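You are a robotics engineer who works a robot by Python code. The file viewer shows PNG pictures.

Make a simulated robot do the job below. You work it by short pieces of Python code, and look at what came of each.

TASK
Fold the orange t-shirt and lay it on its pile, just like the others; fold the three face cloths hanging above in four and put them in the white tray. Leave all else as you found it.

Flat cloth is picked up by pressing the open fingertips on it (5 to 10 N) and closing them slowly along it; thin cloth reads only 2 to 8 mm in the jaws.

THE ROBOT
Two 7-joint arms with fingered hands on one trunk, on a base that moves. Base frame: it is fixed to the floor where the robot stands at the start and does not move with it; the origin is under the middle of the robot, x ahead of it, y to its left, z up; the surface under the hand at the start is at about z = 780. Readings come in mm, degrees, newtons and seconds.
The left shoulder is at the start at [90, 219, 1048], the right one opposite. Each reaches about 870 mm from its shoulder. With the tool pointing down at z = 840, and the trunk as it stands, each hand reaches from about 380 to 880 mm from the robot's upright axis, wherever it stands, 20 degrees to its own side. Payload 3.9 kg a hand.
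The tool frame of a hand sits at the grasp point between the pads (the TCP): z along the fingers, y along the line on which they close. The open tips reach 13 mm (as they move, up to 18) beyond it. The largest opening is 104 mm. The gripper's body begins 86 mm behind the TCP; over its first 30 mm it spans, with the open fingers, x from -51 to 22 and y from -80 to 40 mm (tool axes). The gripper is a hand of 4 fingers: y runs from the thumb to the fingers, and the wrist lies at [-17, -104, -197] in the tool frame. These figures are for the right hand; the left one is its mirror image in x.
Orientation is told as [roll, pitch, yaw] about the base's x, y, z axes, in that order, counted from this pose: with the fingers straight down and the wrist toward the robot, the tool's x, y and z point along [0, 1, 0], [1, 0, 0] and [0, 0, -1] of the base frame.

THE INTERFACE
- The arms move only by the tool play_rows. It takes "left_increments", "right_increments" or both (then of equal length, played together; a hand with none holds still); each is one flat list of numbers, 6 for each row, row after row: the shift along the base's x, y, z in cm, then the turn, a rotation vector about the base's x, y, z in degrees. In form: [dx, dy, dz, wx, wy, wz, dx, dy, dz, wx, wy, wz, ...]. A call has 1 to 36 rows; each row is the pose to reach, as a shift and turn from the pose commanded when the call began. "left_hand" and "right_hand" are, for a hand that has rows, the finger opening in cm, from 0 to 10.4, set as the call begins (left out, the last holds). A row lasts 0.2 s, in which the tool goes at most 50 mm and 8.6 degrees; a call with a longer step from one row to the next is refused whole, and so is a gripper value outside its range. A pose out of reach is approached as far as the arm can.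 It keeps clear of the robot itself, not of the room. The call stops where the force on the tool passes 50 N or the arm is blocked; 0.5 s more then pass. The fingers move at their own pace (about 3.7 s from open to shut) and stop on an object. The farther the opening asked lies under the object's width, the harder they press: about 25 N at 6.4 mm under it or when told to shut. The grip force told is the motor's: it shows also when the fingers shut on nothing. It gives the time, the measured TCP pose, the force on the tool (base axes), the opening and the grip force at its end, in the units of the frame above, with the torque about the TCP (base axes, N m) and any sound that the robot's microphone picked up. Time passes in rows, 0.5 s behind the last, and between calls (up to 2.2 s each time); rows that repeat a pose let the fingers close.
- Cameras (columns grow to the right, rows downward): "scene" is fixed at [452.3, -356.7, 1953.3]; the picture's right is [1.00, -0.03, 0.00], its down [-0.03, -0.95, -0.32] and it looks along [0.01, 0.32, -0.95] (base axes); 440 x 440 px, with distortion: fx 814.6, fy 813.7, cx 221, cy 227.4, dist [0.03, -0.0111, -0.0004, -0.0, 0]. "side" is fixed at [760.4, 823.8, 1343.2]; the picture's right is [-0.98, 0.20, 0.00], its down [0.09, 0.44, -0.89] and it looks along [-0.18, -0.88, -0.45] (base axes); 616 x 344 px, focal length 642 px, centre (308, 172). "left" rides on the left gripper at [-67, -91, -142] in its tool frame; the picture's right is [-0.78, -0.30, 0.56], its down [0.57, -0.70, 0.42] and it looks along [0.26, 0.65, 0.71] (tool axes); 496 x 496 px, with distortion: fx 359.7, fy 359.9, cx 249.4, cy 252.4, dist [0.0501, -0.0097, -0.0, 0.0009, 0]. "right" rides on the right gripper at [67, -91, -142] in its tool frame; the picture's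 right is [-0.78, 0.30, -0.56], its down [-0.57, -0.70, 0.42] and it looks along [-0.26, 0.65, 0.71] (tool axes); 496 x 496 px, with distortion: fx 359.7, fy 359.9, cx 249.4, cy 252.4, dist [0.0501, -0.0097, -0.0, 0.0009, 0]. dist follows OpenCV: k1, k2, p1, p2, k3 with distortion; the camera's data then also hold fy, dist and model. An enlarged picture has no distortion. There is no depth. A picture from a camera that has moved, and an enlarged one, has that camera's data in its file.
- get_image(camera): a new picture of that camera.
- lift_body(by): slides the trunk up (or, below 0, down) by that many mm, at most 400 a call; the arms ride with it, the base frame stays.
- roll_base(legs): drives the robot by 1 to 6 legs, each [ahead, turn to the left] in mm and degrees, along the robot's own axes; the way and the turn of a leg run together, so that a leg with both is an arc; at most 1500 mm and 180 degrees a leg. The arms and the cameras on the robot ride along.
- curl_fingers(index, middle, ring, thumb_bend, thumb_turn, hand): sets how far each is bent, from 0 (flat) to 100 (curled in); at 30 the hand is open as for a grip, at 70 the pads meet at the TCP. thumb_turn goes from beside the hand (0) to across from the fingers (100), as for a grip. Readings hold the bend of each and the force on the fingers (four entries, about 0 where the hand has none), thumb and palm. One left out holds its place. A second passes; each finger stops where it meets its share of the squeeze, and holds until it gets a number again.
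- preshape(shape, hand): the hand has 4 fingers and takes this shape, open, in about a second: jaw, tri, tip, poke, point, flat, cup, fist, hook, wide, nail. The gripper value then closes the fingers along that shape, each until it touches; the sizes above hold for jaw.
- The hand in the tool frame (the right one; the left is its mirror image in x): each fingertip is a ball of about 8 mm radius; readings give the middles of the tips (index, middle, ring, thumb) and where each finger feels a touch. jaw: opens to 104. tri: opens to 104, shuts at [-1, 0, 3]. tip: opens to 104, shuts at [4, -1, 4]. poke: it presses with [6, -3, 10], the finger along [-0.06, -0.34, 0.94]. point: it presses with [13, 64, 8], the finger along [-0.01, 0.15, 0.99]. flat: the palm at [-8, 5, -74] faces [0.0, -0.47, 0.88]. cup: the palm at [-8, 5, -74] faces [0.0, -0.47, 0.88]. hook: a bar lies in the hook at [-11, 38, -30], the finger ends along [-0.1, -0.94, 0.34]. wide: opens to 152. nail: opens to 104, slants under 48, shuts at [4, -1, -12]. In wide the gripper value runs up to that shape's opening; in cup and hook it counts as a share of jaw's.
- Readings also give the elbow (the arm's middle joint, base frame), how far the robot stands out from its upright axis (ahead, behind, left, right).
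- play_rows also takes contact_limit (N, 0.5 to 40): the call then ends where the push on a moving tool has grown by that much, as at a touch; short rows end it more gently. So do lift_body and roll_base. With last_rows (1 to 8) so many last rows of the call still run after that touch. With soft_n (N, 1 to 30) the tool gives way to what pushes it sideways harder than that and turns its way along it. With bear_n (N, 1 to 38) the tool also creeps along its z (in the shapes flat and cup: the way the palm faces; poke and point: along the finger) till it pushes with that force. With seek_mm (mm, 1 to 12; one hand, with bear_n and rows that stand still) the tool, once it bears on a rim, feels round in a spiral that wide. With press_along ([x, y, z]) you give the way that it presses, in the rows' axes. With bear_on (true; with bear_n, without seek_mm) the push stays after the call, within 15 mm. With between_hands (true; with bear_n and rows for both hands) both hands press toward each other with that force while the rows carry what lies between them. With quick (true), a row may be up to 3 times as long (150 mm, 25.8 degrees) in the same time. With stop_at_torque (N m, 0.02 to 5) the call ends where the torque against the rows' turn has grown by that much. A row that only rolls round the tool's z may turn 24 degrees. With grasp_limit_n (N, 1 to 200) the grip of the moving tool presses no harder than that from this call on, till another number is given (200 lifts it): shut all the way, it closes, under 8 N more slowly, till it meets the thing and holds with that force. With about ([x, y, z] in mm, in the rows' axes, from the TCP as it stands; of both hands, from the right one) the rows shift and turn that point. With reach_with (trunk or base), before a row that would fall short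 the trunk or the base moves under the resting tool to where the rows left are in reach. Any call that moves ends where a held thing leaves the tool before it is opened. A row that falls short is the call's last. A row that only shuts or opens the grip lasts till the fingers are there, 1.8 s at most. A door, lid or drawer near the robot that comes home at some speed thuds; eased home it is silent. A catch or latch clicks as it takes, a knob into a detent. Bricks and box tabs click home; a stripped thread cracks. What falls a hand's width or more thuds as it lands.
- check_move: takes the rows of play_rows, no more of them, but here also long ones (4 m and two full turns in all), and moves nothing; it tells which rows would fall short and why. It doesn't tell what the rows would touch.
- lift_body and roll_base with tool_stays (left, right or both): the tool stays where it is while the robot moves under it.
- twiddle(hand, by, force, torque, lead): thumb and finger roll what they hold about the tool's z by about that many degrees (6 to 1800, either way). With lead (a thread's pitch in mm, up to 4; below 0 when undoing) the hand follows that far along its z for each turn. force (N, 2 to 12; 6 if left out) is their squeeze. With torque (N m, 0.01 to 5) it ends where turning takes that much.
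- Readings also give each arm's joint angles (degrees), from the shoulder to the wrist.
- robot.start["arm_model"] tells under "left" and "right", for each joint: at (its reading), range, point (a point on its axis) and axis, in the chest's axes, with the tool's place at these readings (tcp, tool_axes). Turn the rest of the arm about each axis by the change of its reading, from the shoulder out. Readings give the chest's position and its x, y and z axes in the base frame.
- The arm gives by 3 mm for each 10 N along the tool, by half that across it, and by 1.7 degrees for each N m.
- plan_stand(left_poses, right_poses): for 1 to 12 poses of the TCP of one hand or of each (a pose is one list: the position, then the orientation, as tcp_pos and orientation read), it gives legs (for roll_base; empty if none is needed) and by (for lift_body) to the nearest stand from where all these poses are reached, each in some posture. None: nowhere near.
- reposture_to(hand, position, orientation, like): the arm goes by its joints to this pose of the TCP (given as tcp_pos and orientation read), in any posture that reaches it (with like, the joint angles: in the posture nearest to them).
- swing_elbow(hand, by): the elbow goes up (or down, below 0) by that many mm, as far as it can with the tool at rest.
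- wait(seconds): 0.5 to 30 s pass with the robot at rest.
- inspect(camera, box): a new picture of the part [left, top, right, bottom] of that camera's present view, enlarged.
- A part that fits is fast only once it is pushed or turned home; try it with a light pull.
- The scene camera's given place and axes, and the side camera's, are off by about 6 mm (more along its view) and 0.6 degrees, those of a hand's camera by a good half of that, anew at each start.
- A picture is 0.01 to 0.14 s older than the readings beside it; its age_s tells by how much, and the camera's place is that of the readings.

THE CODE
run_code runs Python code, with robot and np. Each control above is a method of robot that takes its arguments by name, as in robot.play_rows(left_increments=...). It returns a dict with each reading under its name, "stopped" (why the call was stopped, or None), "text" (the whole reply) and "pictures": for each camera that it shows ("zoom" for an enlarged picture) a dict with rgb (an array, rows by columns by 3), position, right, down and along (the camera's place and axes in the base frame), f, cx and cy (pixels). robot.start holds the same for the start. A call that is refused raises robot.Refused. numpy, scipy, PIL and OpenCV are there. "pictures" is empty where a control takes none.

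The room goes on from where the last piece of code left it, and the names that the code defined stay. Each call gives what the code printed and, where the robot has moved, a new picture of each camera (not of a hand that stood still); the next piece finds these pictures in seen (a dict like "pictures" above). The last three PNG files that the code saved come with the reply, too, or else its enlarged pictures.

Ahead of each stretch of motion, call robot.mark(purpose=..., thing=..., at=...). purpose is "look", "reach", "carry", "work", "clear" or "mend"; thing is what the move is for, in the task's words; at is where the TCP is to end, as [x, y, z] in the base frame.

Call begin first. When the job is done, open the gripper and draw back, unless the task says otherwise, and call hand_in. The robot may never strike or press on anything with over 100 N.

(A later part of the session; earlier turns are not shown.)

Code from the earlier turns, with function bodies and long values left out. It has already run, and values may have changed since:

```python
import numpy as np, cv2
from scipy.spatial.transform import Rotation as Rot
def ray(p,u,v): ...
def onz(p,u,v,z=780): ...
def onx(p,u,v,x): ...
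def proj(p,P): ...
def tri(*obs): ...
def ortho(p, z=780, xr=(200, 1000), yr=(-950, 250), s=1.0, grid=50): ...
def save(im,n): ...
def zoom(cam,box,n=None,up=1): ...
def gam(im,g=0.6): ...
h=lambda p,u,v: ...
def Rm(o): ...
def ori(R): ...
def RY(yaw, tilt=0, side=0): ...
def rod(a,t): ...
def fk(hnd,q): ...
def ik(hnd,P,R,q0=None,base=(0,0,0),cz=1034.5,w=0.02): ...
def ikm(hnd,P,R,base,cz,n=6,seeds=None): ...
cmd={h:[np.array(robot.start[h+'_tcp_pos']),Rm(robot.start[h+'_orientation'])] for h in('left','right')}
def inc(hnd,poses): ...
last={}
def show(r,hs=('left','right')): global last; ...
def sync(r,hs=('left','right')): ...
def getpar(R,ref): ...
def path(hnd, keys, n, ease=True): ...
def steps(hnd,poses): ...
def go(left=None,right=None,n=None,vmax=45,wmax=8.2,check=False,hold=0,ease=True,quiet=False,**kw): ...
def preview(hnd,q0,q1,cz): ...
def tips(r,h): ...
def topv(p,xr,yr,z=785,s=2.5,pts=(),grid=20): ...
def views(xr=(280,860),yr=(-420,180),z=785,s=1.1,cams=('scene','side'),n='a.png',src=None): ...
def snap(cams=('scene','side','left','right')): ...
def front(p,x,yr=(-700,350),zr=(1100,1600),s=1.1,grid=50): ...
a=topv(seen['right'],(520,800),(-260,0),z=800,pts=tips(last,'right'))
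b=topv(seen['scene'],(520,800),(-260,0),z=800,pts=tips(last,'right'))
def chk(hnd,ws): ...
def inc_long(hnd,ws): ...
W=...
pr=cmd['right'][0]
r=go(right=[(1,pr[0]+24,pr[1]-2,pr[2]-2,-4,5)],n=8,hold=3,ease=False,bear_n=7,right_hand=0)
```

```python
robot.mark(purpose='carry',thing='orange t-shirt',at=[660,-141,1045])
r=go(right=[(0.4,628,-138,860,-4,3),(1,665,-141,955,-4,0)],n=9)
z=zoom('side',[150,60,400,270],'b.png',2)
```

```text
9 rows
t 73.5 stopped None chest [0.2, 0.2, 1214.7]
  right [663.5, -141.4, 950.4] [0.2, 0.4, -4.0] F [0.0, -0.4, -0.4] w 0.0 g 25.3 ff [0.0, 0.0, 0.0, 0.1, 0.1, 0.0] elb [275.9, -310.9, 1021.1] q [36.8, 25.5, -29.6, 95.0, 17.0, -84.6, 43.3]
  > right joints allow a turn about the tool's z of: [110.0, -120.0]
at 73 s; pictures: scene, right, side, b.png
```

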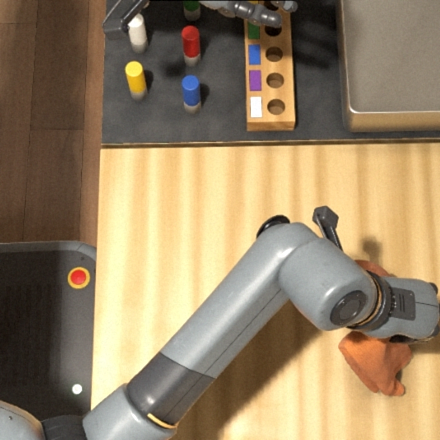

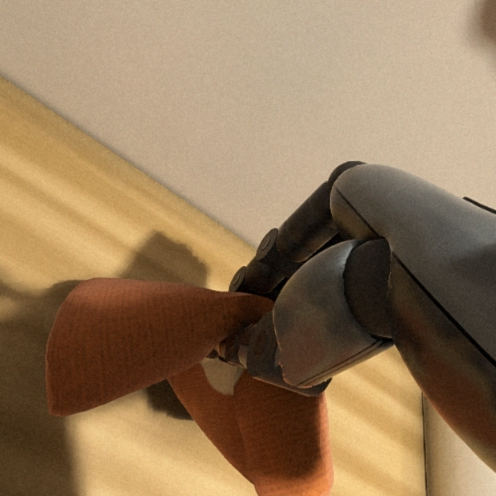

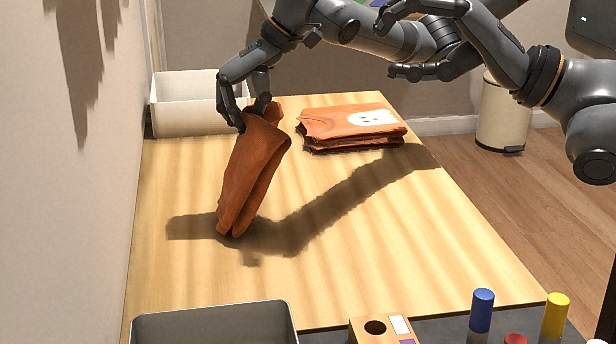

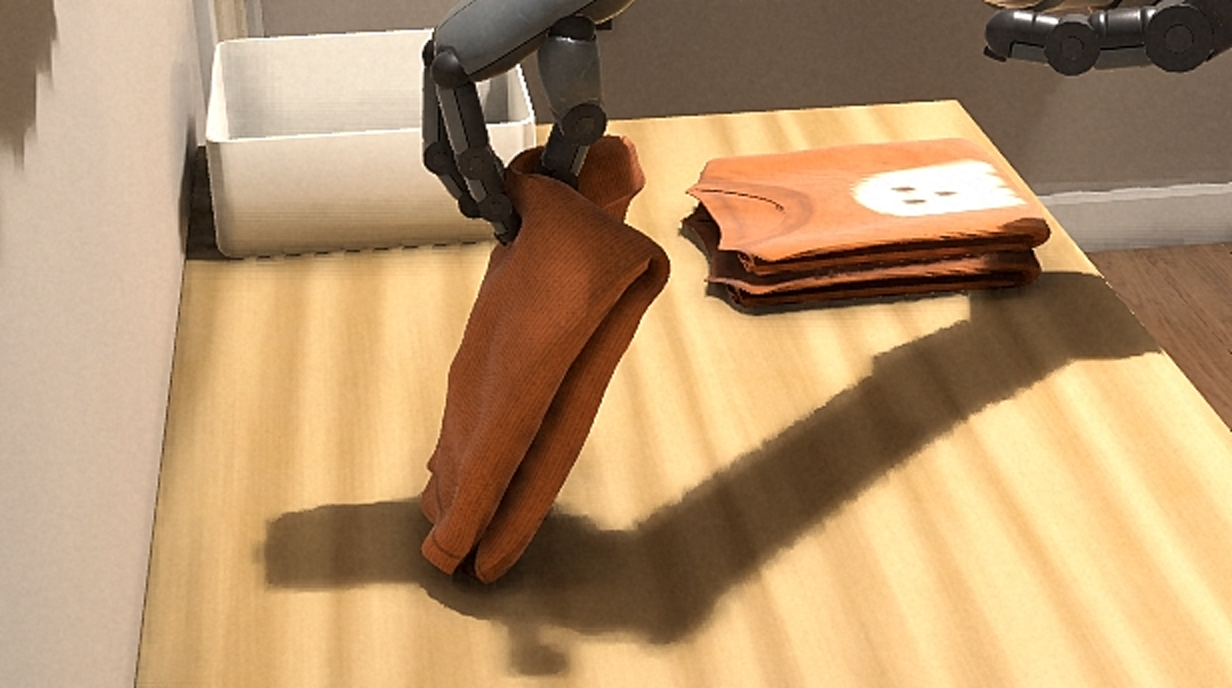

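```python
r=robot.lift_body(by=90); sync(r); show(r)
z=zoom('side',[150,20,400,230],'b.png',2)
W=[(610,-230,1045,40,0),(560,-330,1045,90,-5),(520,-410,1045,135,-10),(505,-445,1040,178,-15),(495,-445,1000,178,-20),(400,-445,925,178,-35),(325,-445,850,178,-45),(290,-445,880,178,-45)]
chk('right',W)
W2=[(640,-230,1045,40,-5),(600,-330,1045,90,-15),(550,-410,1045,135,-20),(520,-445,1040,178,-25),(495,-445,1000,178,-25),(400,-445,925,178,-35),(325,-445,850,178,-45),(290,-445,880,178,-45)]
chk('right',W2)
W3=[(600,-200,1045,40,0),(520,-280,1045,90,0),(490,-360,1045,135,0),(490,-445,1040,178,-5),(480,-445,1000,178,-10),(400,-445,925,178,-25),(325,-445,850,178,-35),(290,-445,880,178,-35)]
chk('right',W3)
cz=r['chest position'][2]
q0=np.array(r['right_joint angles'])
q1,e,_=ik('right',(505,-445,1040),RY(178,-18),[38,75,-33,94,91,-110,-152],cz=cz); print(q1,e); preview('right',q0,q1,cz)
```

```text
t 75.3 stopped None chest [0.8, 0.3, 1304.5]
  left [530.6, 170.5, 1238.8] [0.1, -71.8, -25.2] F [0.0, -0.1, -0.2] w 37.9 g 0.0 ff [0.0, 0.1, 0.1, 0.0, 0.1, 0.0] elb [121.0, 508.9, 1332.0] q [20.3, 97.2, -45.7, 127.7, -78.6, -47.0, 159.4]
  right [664.1, -141.3, 1039.2] [0.2, 0.4, -4.0] F [0.2, -0.4, -0.7] w 0.0 g 24.7 ff [0.1, 0.1, 0.1, 0.0, 0.0, 0.0] elb [275.9, -310.9, 1111.1] q [36.8, 25.5, -29.8, 94.8, 17.0, -84.4, 43.4]
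right hand would fall short: row 4, 5, 6, 7, 8 (row 4: joint 6, 7 at its end (1 is at the shoulder); short by 4.0 mm and 39.0 degrees; another posture of the arm reaches the last pose; with reach_with the robot looks for a place from which the rows are in reach)

right hand would fall short: row 4, 5, 6, 7 (row 4: joint 6, 7 at its end (1 is at the shoulder); short by 5.0 mm and 35.0 degrees; another posture of the arm reaches the last pose; with reach_with the robot looks for a place from which the rows are in reach)

right hand would fall short: row 4, 5, 6, 7, 8 (row 4: joint 6, 7 at its end (1 is at the shoulder); short by 10.0 mm and 44.0 degrees; another posture of the arm reaches the last pose; with reach_with the robot looks for a place from which the rows are in reach)

[  35.2   76.2  -33.5   96.7   90.2 -108.3 -152.5] 0.0011645426177611454
0.0 [ 663. -141. 1039.] [ 0.  0. -4.] elb [ 275. -311. 1111.] wr [ 559. -151. 1236.]
0.17 [ 634. -214. 1015.] [-16.  14.  20.] elb [ 270. -350. 1128.] wr [ 570. -199. 1228.]
0.33 [ 608. -286. 1008.] [-20.  30.  47.] elb [ 261. -386. 1149.] wr [ 575. -247. 1225.]
0.5 [ 586. -348. 1010.] [-10.  41.  82.] elb [ 249. -418. 1173.] wr [ 575. -296. 1226.]
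0.67 [ 564. -397. 1016.] [  5.  40. 121.] elb [ 234. -445. 1201.] wr [ 569. -343. 1233.]
0.83 [ 539. -429. 1025.] [  9.  29. 153.] elb [ 216. -468. 1232.] wr [ 559. -388. 1244.]
1.0 [ 505. -445. 1040.] [ -0.  18. 178.] elb [ 196. -486. 1265.] wr [ 544. -430. 1259.]
at 76 s; pictures: scene, right, left, side, b.png
```

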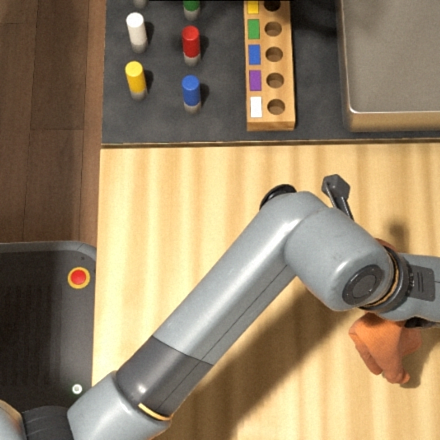

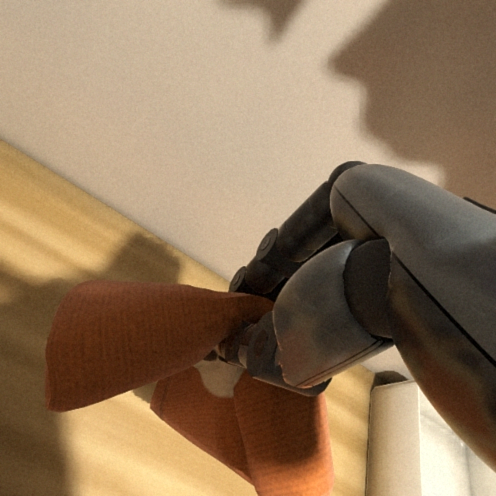

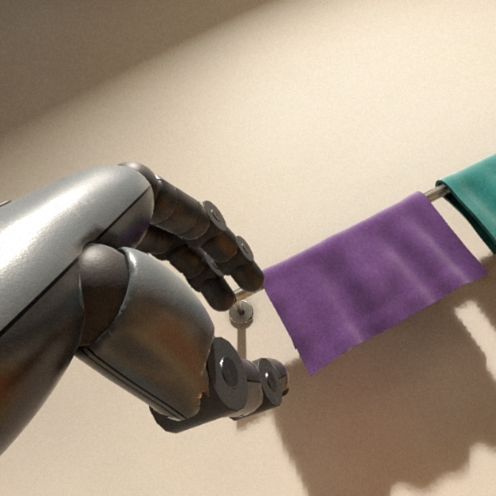

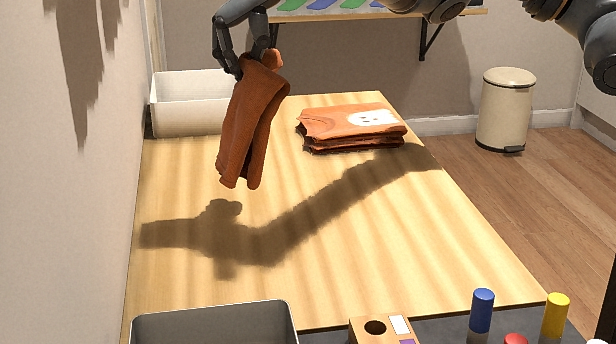

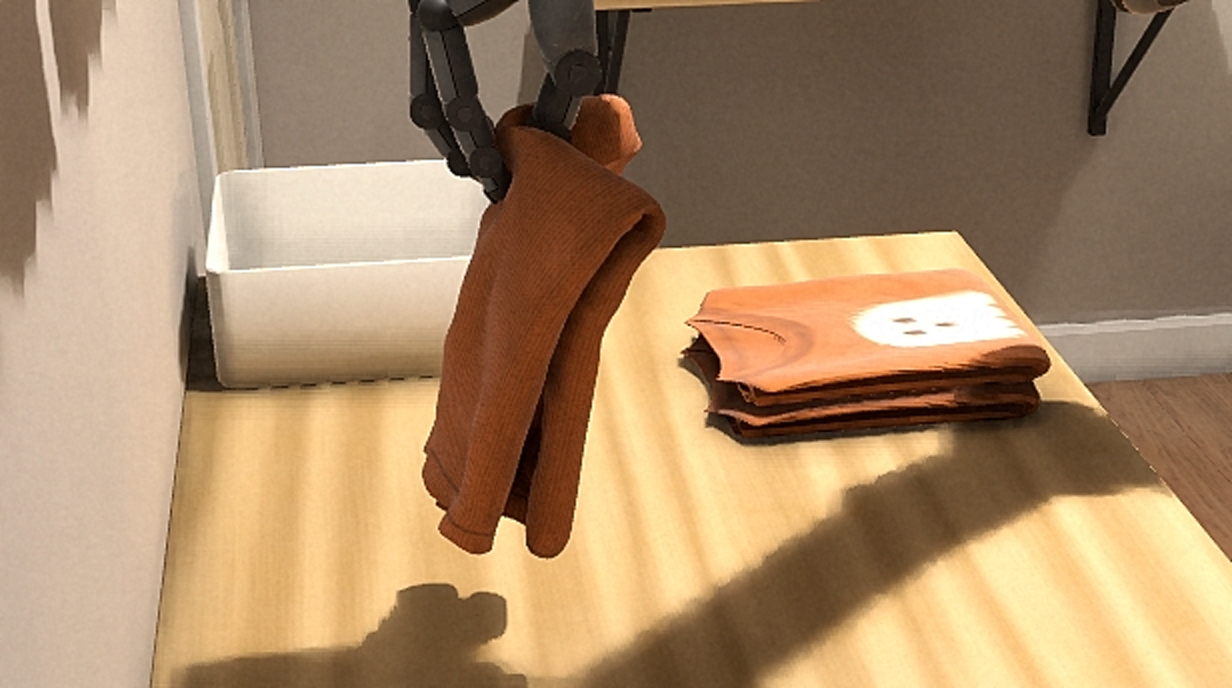

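```python
S4=dict(seen)
for name,K in dict(a=[(0.5,590,-330,1055,88,-10),(1,505,-445,1045,178,-18)],
  b=[(0.5,560,-400,1055,88,-10),(1,505,-445,1045,178,-18)],
  c=[(0.5,480,-350,1055,88,-5),(0.8,450,-430,1055,145,-12),(1,490,-445,1045,178,-18)],
  d=[(0.5,600,-300,1055,88,-20),(1,505,-445,1045,178,-32)],
  e=[(0.5,560,-220,1055,100,-10),(0.8,480,-320,1055,165,-15),(1,490,-445,1045,178,-20)]).items():
    print(name); go(right=K,check=True)
```

```text
a
29 rows; right hand would fall short: row 29 (row 29: joint 6, 7 at its end (1 is at the shoulder); short by 1.0 mm and 39.0 degrees; another posture of the arm reaches the last pose; with reach_with the robot looks for a place from which the rows are in reach)
right fingertips at the last pose, as now bent (base frame): [[500.0, -452.0, 1040.0], [499.0, -434.0, 1039.0], [505.0, -416.0, 1045.0], [517.0, -445.0, 1047.0]]
b
29 rows; right hand would fall short: row 29 (row 29: joint 6, 7 at its end (1 is at the shoulder); short by 1.0 mm and 39.0 degrees; another posture of the arm reaches the last pose; with reach_with the robot looks for a place from which the rows are in reach)
right fingertips at the last pose, as now bent (base frame): [[500.0, -452.0, 1040.0], [499.0, -434.0, 1039.0], [505.0, -416.0, 1045.0], [517.0, -445.0, 1047.0]]
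c
30 rows; right hand would fall short: row 30 (row 30: joint 2, 7 at its end (1 is at the shoulder); short by 2.0 mm and 31.0 degrees; another posture of the arm reaches the last pose; with reach_with the robot looks for a place from which the rows are in reach)
right fingertips at the last pose, as now bent (base frame): [[485.0, -452.0, 1040.0], [484.0, -434.0, 1039.0], [490.0, -416.0, 1045.0], [502.0, -445.0, 1047.0]]
d
29 rows; right hand would fall short: row 29 (row 29: joint 6, 7 at its end (1 is at the shoulder); short by 1.0 mm and 31.0 degrees; another posture of the arm reaches the last pose; with reach_with the robot looks for a place from which the rows are in reach)
right fingertips at the last pose, as now bent (base frame): [[501.0, -452.0, 1039.0], [500.0, -434.0, 1037.0], [505.0, -416.0, 1045.0], [516.0, -445.0, 1050.0]]
e
Traceback (most recent call last):
  File "code42", line 8, in <module>
    print(name); go(right=K,check=True)
                 ~~^^^^^^^^^^^^^^^^^^^^
  File "code8", line 37, in go
    if nn>36: raise Exception('too long')
              ^^^^^^^^^^^^^^^^^^^^^^^^^^^
Exception: too long
at 76 s; pictures: scene, side
```

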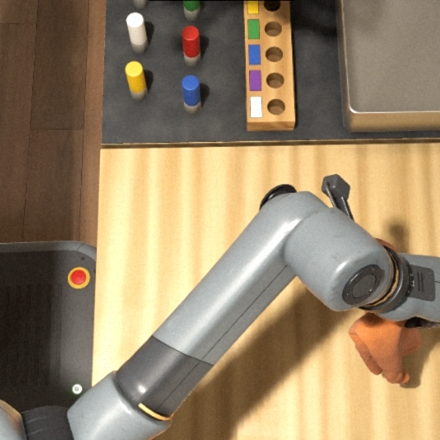

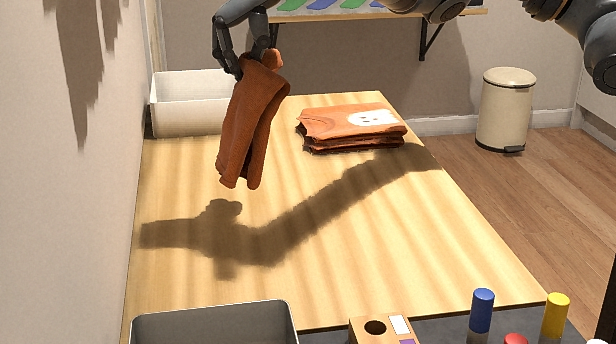

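```python
def inc(hnd,poses):
    P0,Rc=cmd[hnd]; out=[]; prev=np.zeros(3)
    for P,R in poses:
        v=np.degrees(Rot.from_matrix(R@Rc.T).as_rotvec()); a=np.linalg.norm(v)
        if a>90:
            v2=v*(a-360)/a
            if np.linalg.norm(v2-prev)<np.linalg.norm(v-prev): v=v2
        prev=v; out+=list((np.array(P,float)-P0)/10)+list(v)
    return [round(float(v),3) for v in out]
chk('right',W); chk('right',W2)
go(right=[(0.5,590,-330,1055,88,-10),(1,505,-445,1045,178,-18)],check=True)
```

```text
every row is in reach

every row is in reach

29 rows; every row is in reach
right fingertips at the last pose, as now bent (base frame): [[500.0, -452.0, 1040.0], [499.0, -434.0, 1039.0], [505.0, -416.0, 1045.0], [517.0, -445.0, 1047.0]]
at 76 s; pictures: scene, side
```

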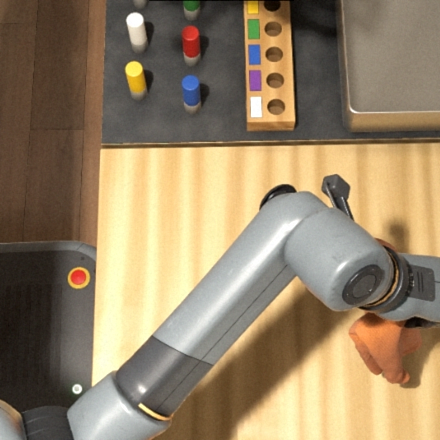

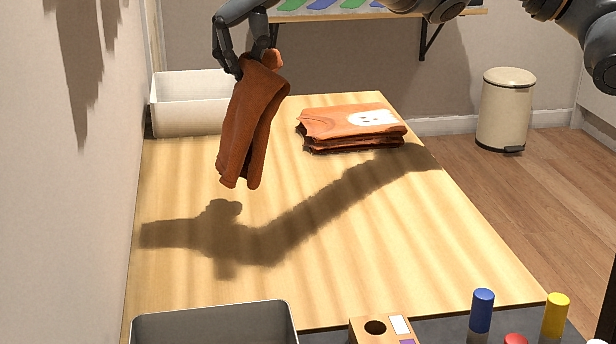

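```python
robot.mark(purpose='carry',thing='orange t-shirt',at=[500,-444,1030])
r=go(right=[(0.5,585,-325,1052,88,-9),(1,500,-444,1030,180,-20)])
z=zoom('side',[230,20,450,180],'b.png',2)
```

```text
29 rows
t 81.7 stopped None chest [0.1, -0.0, 1304.8]
  right [499.4, -444.2, 1030.9] [0.0, 20.3, -180.0] F [0.1, 0.0, -0.4] w 0.0 g 24.5 ff [0.0, 0.0, 0.1, 0.1, 0.1, 0.0] elb [185.3, -493.0, 1288.0] q [36.6, 81.9, -40.0, 100.6, 92.9, -100.6, -153.9]
  > right joints allow a turn about the tool's z of: [120.0, -30.0]
at 82 s; pictures: scene, right, side, b.png
```

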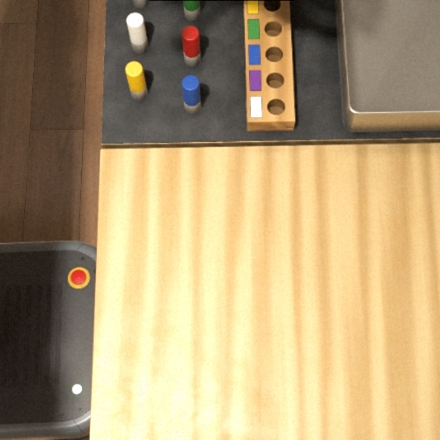

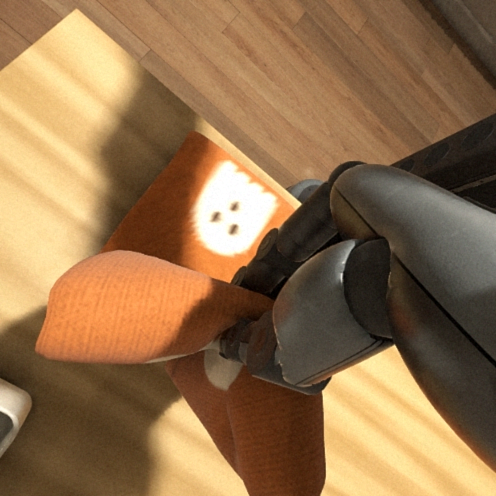

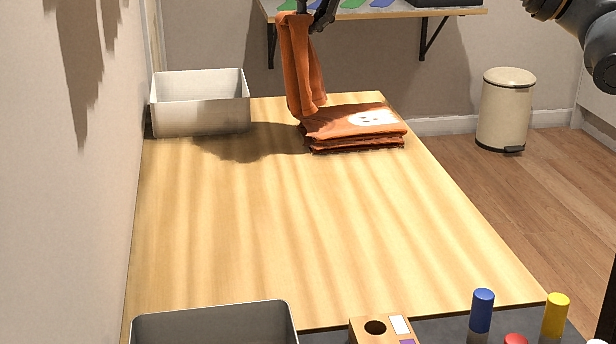

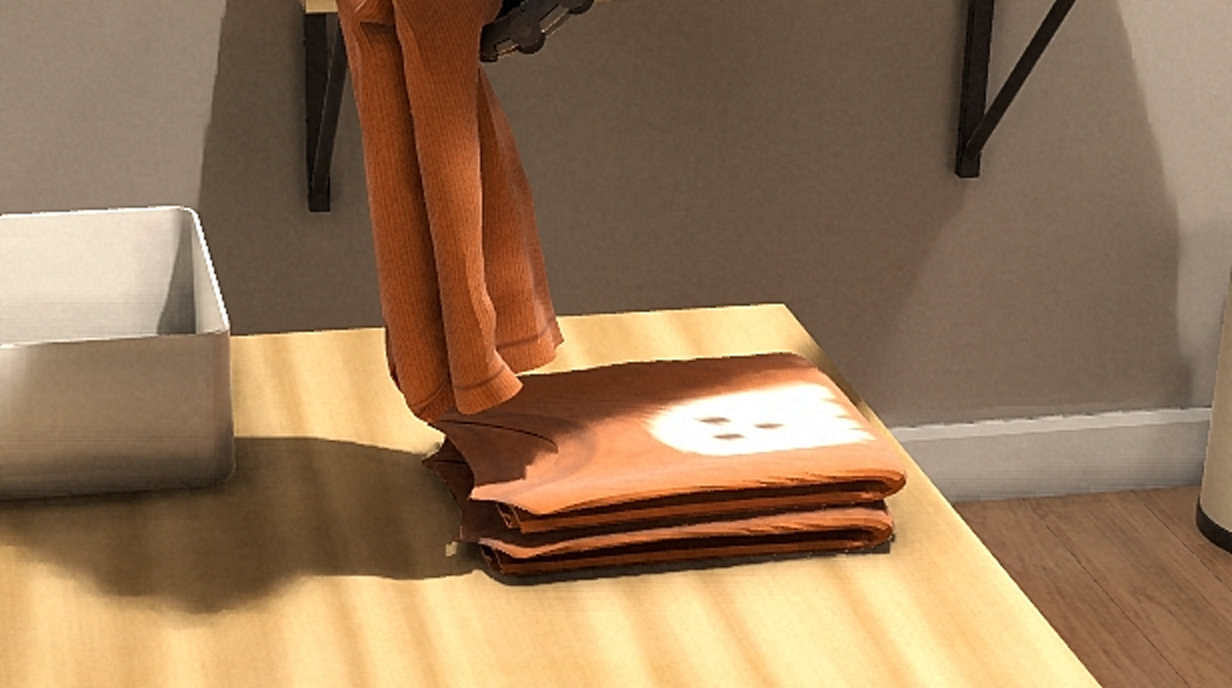

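```python
robot.mark(purpose='carry',thing='orange t-shirt',at=[345,-444,858])
chk('right',[(545,-444,1015,180,-22),(548,-444,980,180,-22),(480,-444,965,180,-32),(420,-444,925,180,-45),(345,-444,858,180,-60),(290,-444,870,180,-60),(270,-444,930,180,-50)])
r=go(right=[(0.18,540,-444,1018,180,-22),(0.36,546,-444,982,180,-23),(0.7,485,-444,964,180,-32),(1,425,-444,926,180,-44)],n=16)
z=zoom('side',[250,20,450,170],'b.png',2)
```

```text
every row is in reach

16 rows
t 85.4 stopped None chest [0.2, 0.1, 1304.8]
  right [424.7, -444.4, 926.8] [0.0, 44.3, -179.6] F [0.3, -0.5, 0.2] w 0.0 g 24.7 ff [0.0, 0.0, 0.1, 0.0, 0.1, 0.0] elb [93.8, -507.8, 1355.1] q [1.0, 103.7, -39.6, 125.9, 72.0, -45.1, -141.0]
  > right joints allow a turn about the tool's z of: [70.0, -160.0]
at 85 s; pictures: scene, right, side, b.png
```

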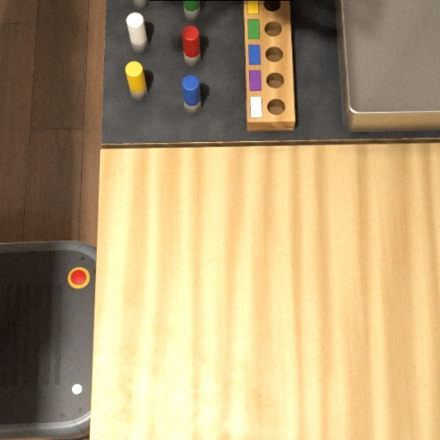

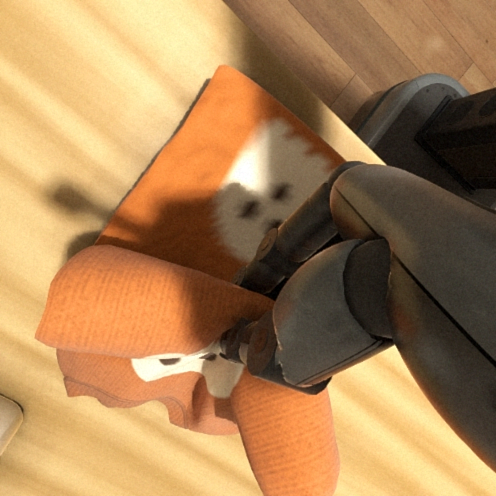

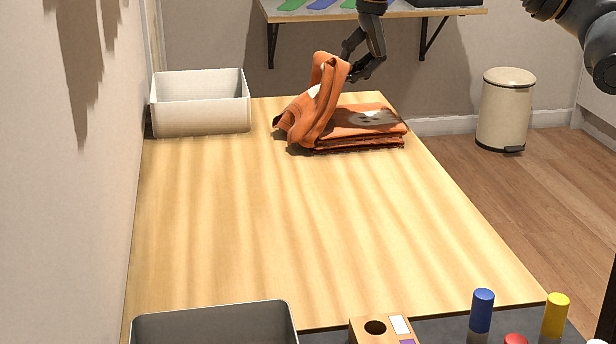

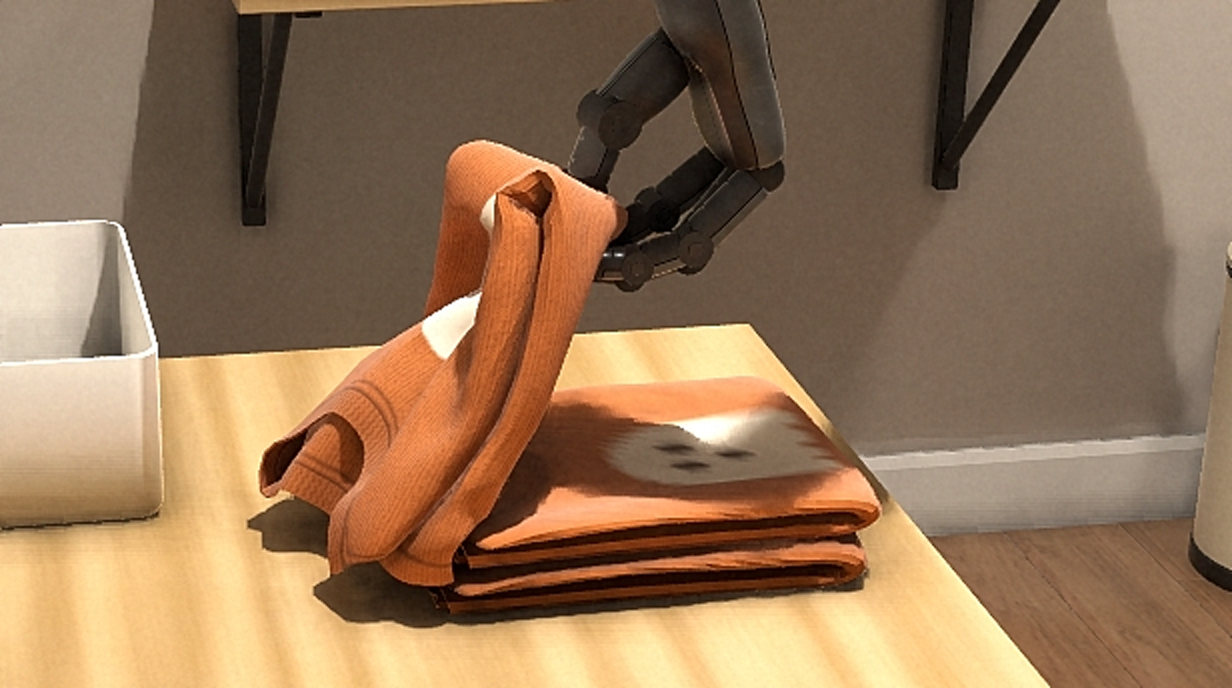

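```python
r=go(right=[(0.55,372,-444,900,180,-52),(1,345,-444,868,180,-58)],n=8)
z=zoom('side',[270,50,450,170],'b.png',2)
```

```text
8 rows
t 88.9 stopped None chest [0.1, -0.2, 1304.8]
  right [343.8, -444.0, 868.4] [0.0, 58.1, 180.0] F [0.4, -0.7, 0.4] w 0.0 g 24.8 ff [0.0, 0.0, 0.0, 0.0, 0.0, 0.1] elb [70.0, -508.9, 1356.9] q [-21.2, 105.4, -48.8, 121.9, -5.6, -17.2, -80.0]
  > right joints allow a turn about the tool's z of: [10.0, -160.0]
at 89 s; pictures: scene, right, side, b.png
```

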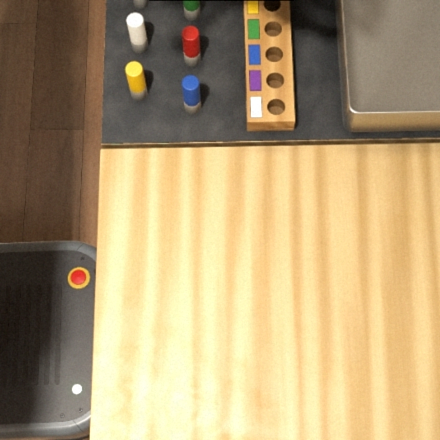

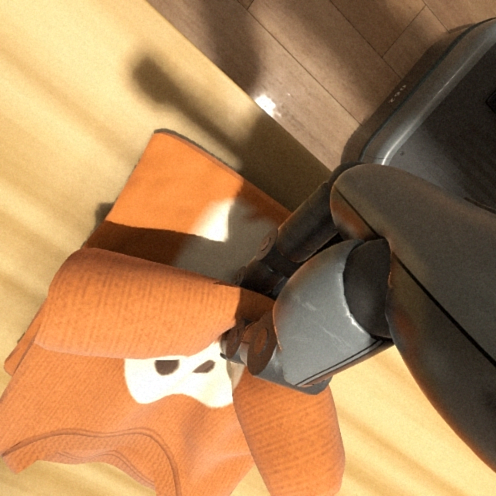

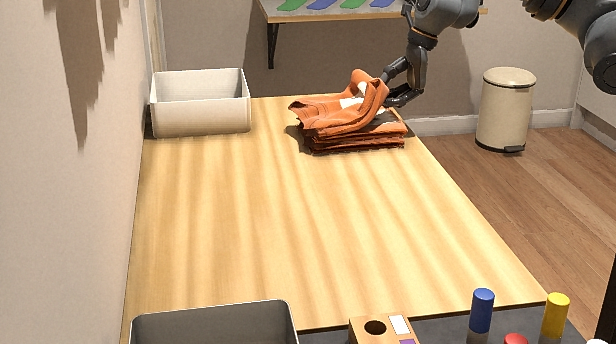

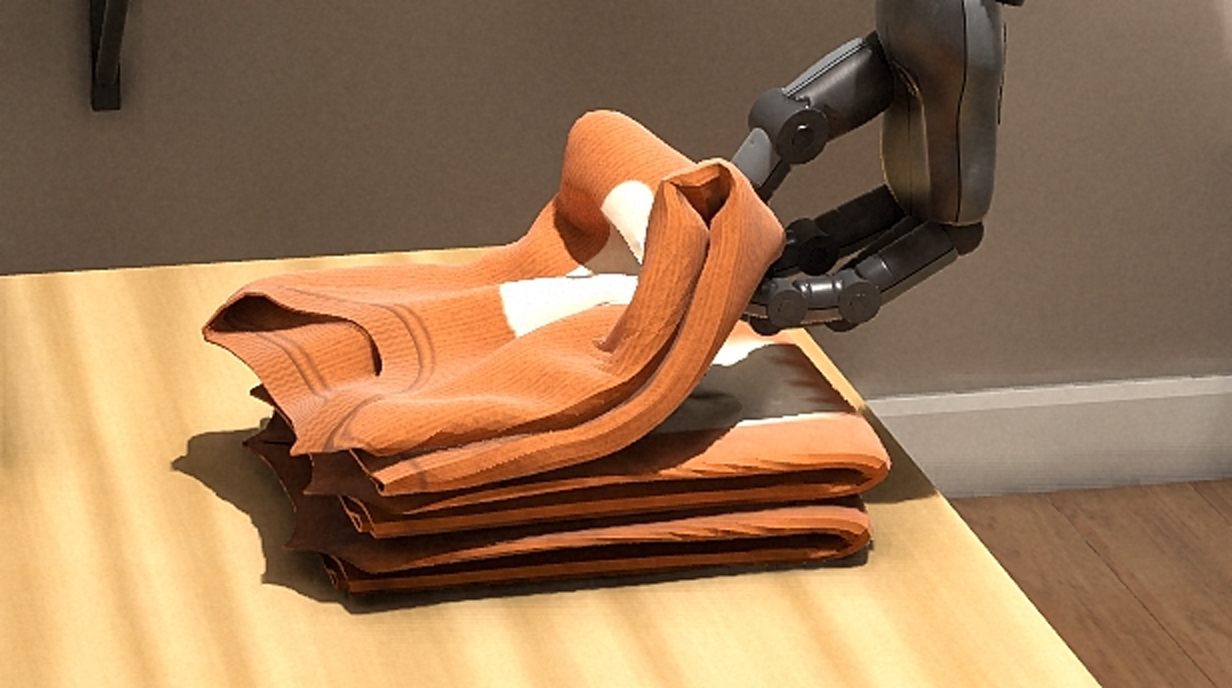

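```python
r=go(right=[(1,335,-444,860,180,-58)],n=2)
robot.mark(purpose='clear',thing='orange t-shirt',at=[325,-444,862])
r=go(right=[(1,325,-444,862,180,-52)],n=6,right_hand=3.6)
z=zoom('side',[270,50,450,170],'b.png',2)
```

```text
2 rows
t 92.1 stopped None chest [0.2, 0.1, 1304.8]
  right [333.9, -444.9, 860.7] [0.1, 58.1, -180.0] F [0.2, -0.4, 0.3] w 0.0 g 24.6 ff [0.0, 0.1, 0.0, 0.1, 0.0, 0.1] elb [65.9, -510.2, 1351.9] q [-23.4, 104.3, -48.1, 120.7, -9.7, -17.0, -77.2]
  > right joints allow a turn about the tool's z of: [240.0, -160.0]
6 rows
t 93.5 stopped None chest [0.3, 0.1, 1304.8]
  right [324.2, -444.5, 863.1] [0.3, 52.3, -179.7] F [-0.1, -0.4, 0.0] w 35.3 g 0.1 ff [0.0, 0.0, 0.1, 0.0, 0.0, 0.0] elb [75.0, -507.0, 1366.1] q [-16.7, 107.7, -53.6, 125.9, 10.5, -19.4, -94.1]
  > right joints allow a turn about the tool's z of: [280.0, -160.0]
at 94 s; pictures: scene, right, side, b.png
```

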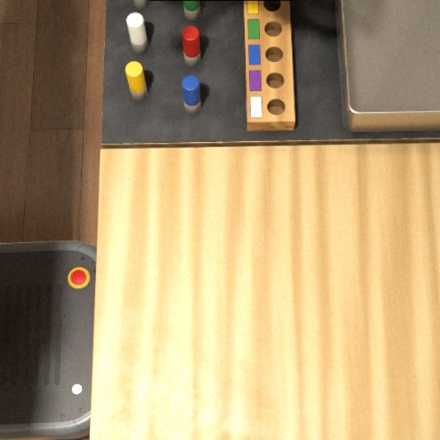

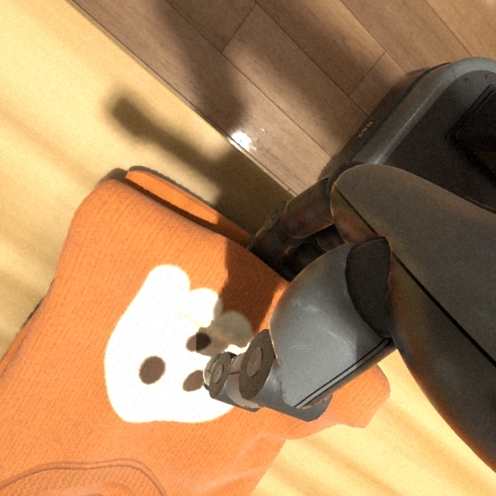

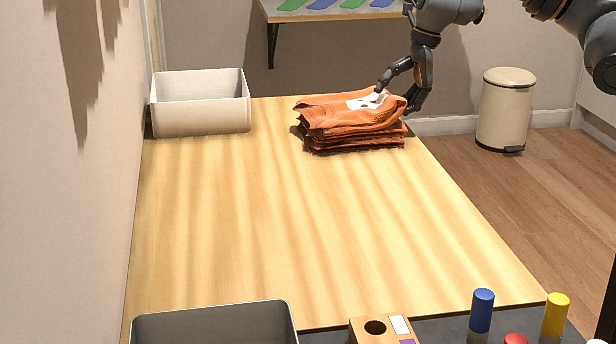

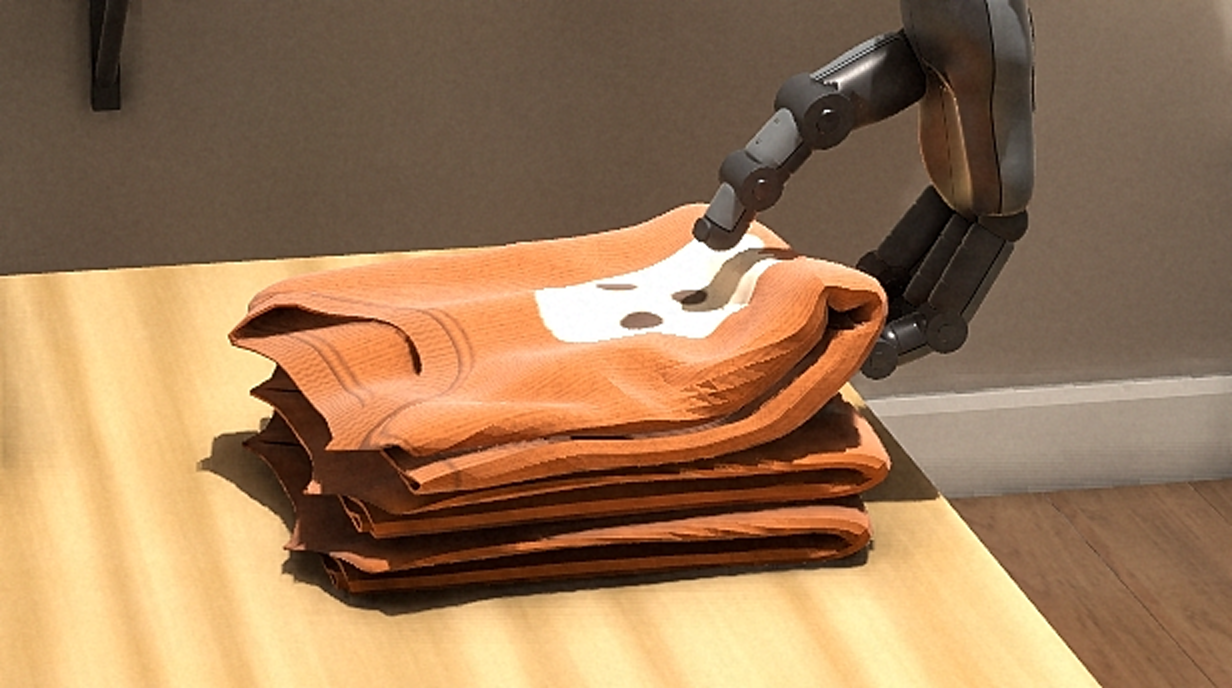

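```python
robot.mark(purpose='clear',thing='orange t-shirt',at=[290,-444,915])
r=go(right=[(0.6,286,-444,866,180,-42),(1,290,-444,915,178,-32)],n=8)
z=zoom('side',[270,60,450,180],'b.png',2)
```

```text
8 rows
t 95.6 stopped None chest [0.4, 0.2, 1304.8]
  right [289.7, -444.7, 916.2] [0.0, 32.1, 178.1] F [-0.3, -0.6, 0.2] w 35.3 g 0.0 ff [0.1, 0.0, 0.0, 0.0, 0.1, 0.0] elb [93.9, -481.0, 1435.9] q [-6.1, 121.8, -47.2, 138.8, 77.2, -35.4, -138.6]
  > right joints allow a turn about the tool's z of: [60.0, -130.0]
at 96 s; pictures: scene, right, side, b.png
```

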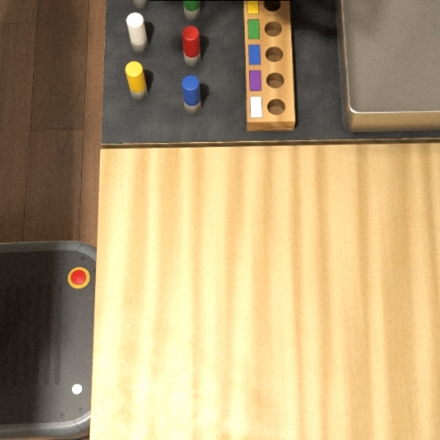

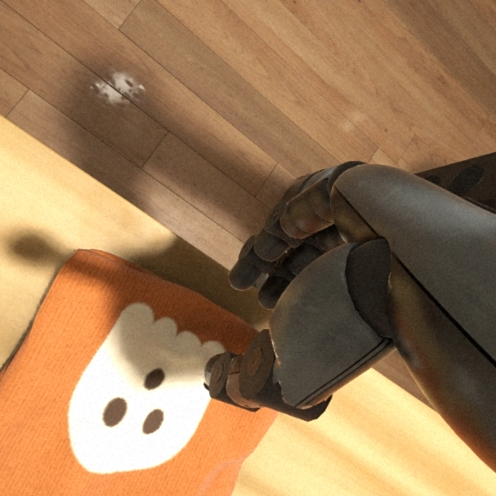

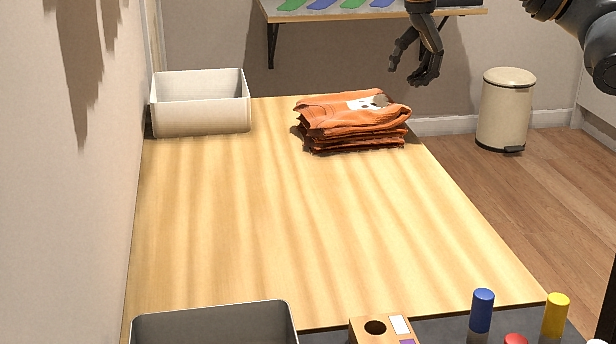

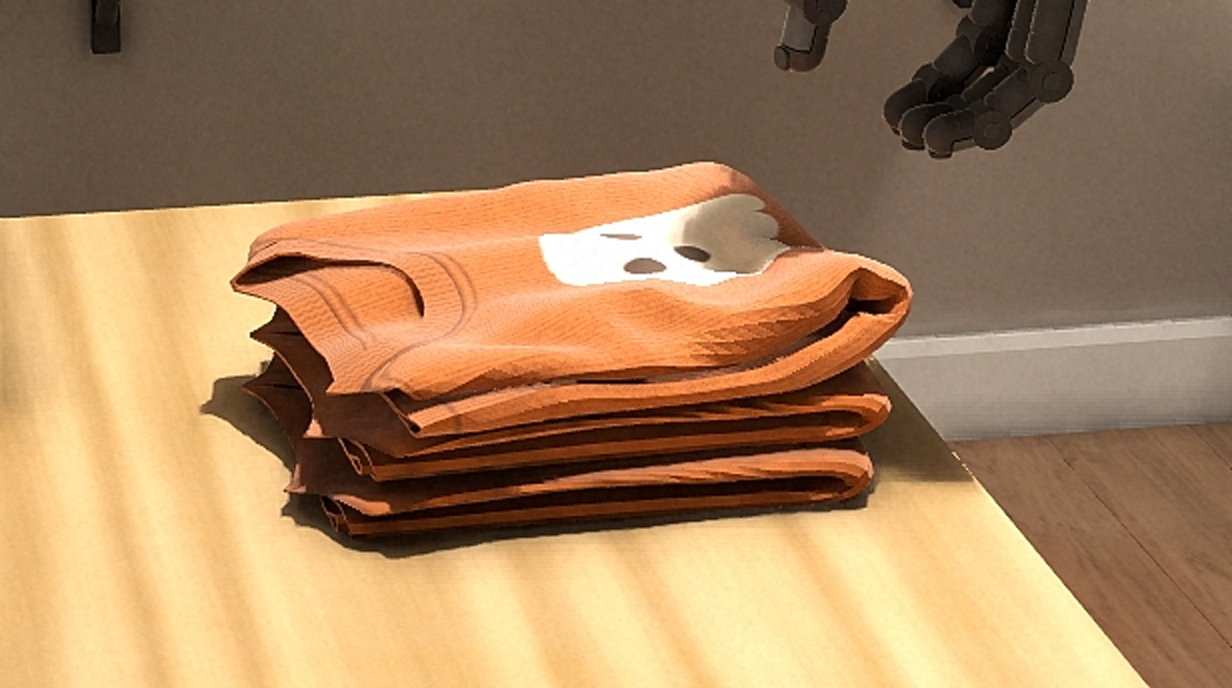

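```python
S5=dict(seen); zs5=z
save(np.hstack([ortho(seen['right'],848,(260,560),(-570,-320),2.2,20),ortho(seen['side'],848,(260,560),(-570,-320),2.2,20)]),'a.png')
zr5=zoom('right',[0,220,290,496],'b.png',2)
```

```text
at 96 s; pictures: a.png, b.png
```

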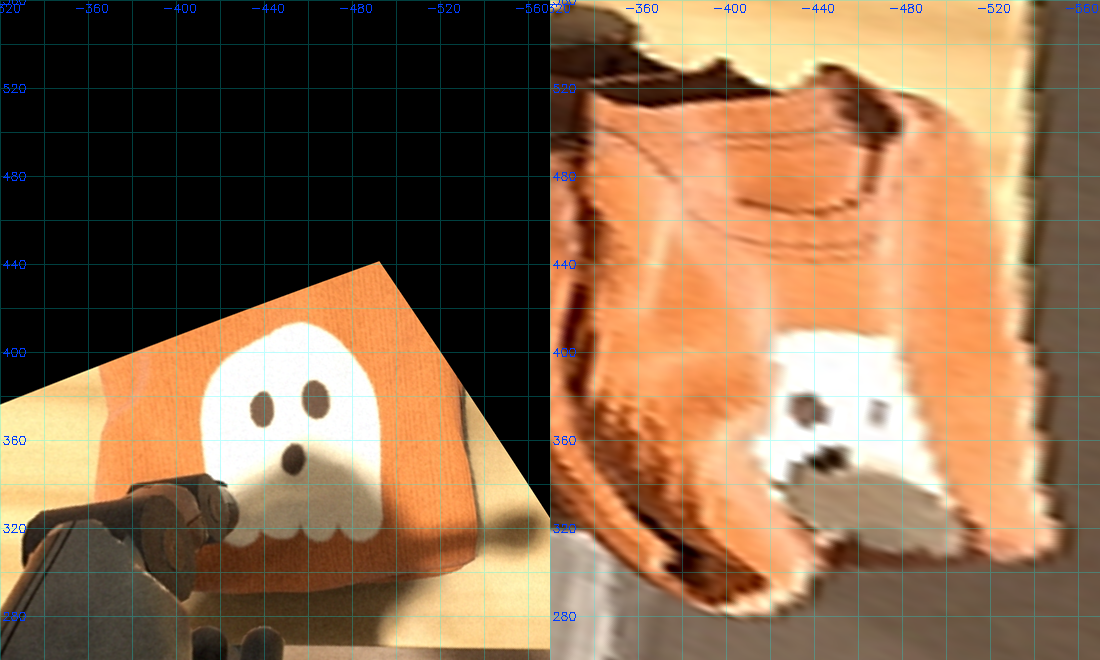

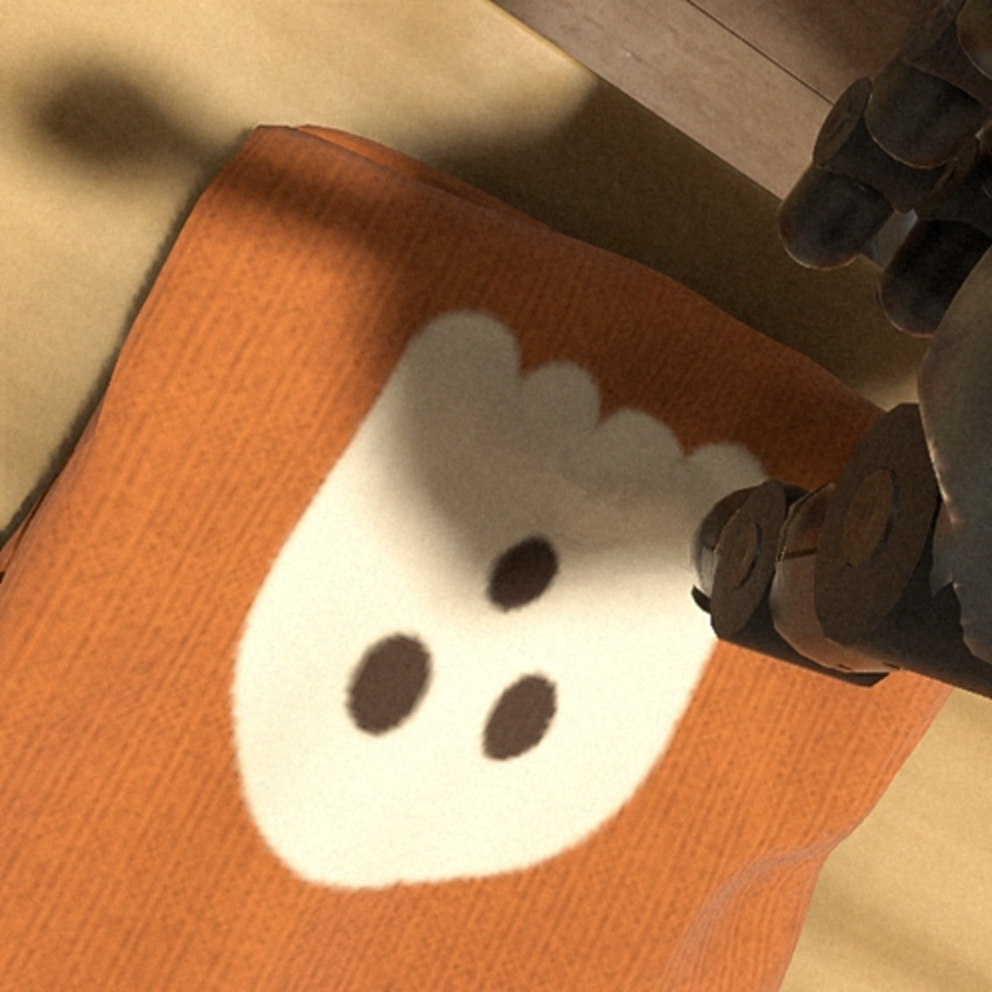

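```python
robot.mark(purpose='work',thing='orange t-shirt',at=[334,-394,848])
r=go(right=[(0.45,335,-402,903,172,-8),(0.8,337,-398,860,172,-2),(1,334,-395,846,172,-2)],n=10,hold=1)
robot.mark(purpose='clear',thing='orange t-shirt',at=[400,-390,960])
r=go(right=[(0.35,336,-394,890,170,-2),(1,410,-390,970,125,0)])
z=zoom('side',[270,60,450,180],'b.png',2)
```

```text
10 rows
t 97.9 stopped None chest [0.3, 0.2, 1304.9]
  right [333.8, -395.3, 847.8] [0.0, 2.3, 172.2] F [0.2, -1.1, 2.3] w 35.3 g 0.1 ff [0.0, 0.0, 0.0, 0.0, 0.0, 0.0] elb [139.9, -492.9, 1220.1] q [15.0, 74.8, -45.8, 107.3, 88.0, -92.9, -141.7]
  > right joints allow a turn about the tool's z of: [130.0, -60.0]
12 rows
t 100.7 stopped None chest [0.2, 0.1, 1304.8]
  right [409.5, -390.5, 970.9] [0.0, 0.2, 124.9] F [-0.1, 0.2, -0.2] w 35.3 g 0.0 ff [0.1, 0.1, 0.0, 0.0, 0.1, 0.0] elb [146.1, -502.1, 1265.9] q [19.1, 81.9, -29.6, 100.2, 116.4, -91.0, -108.0]
  > right joints allow a turn about the tool's z of: [120.0, -90.0]
at 101 s; pictures: scene, right, side, b.png
```

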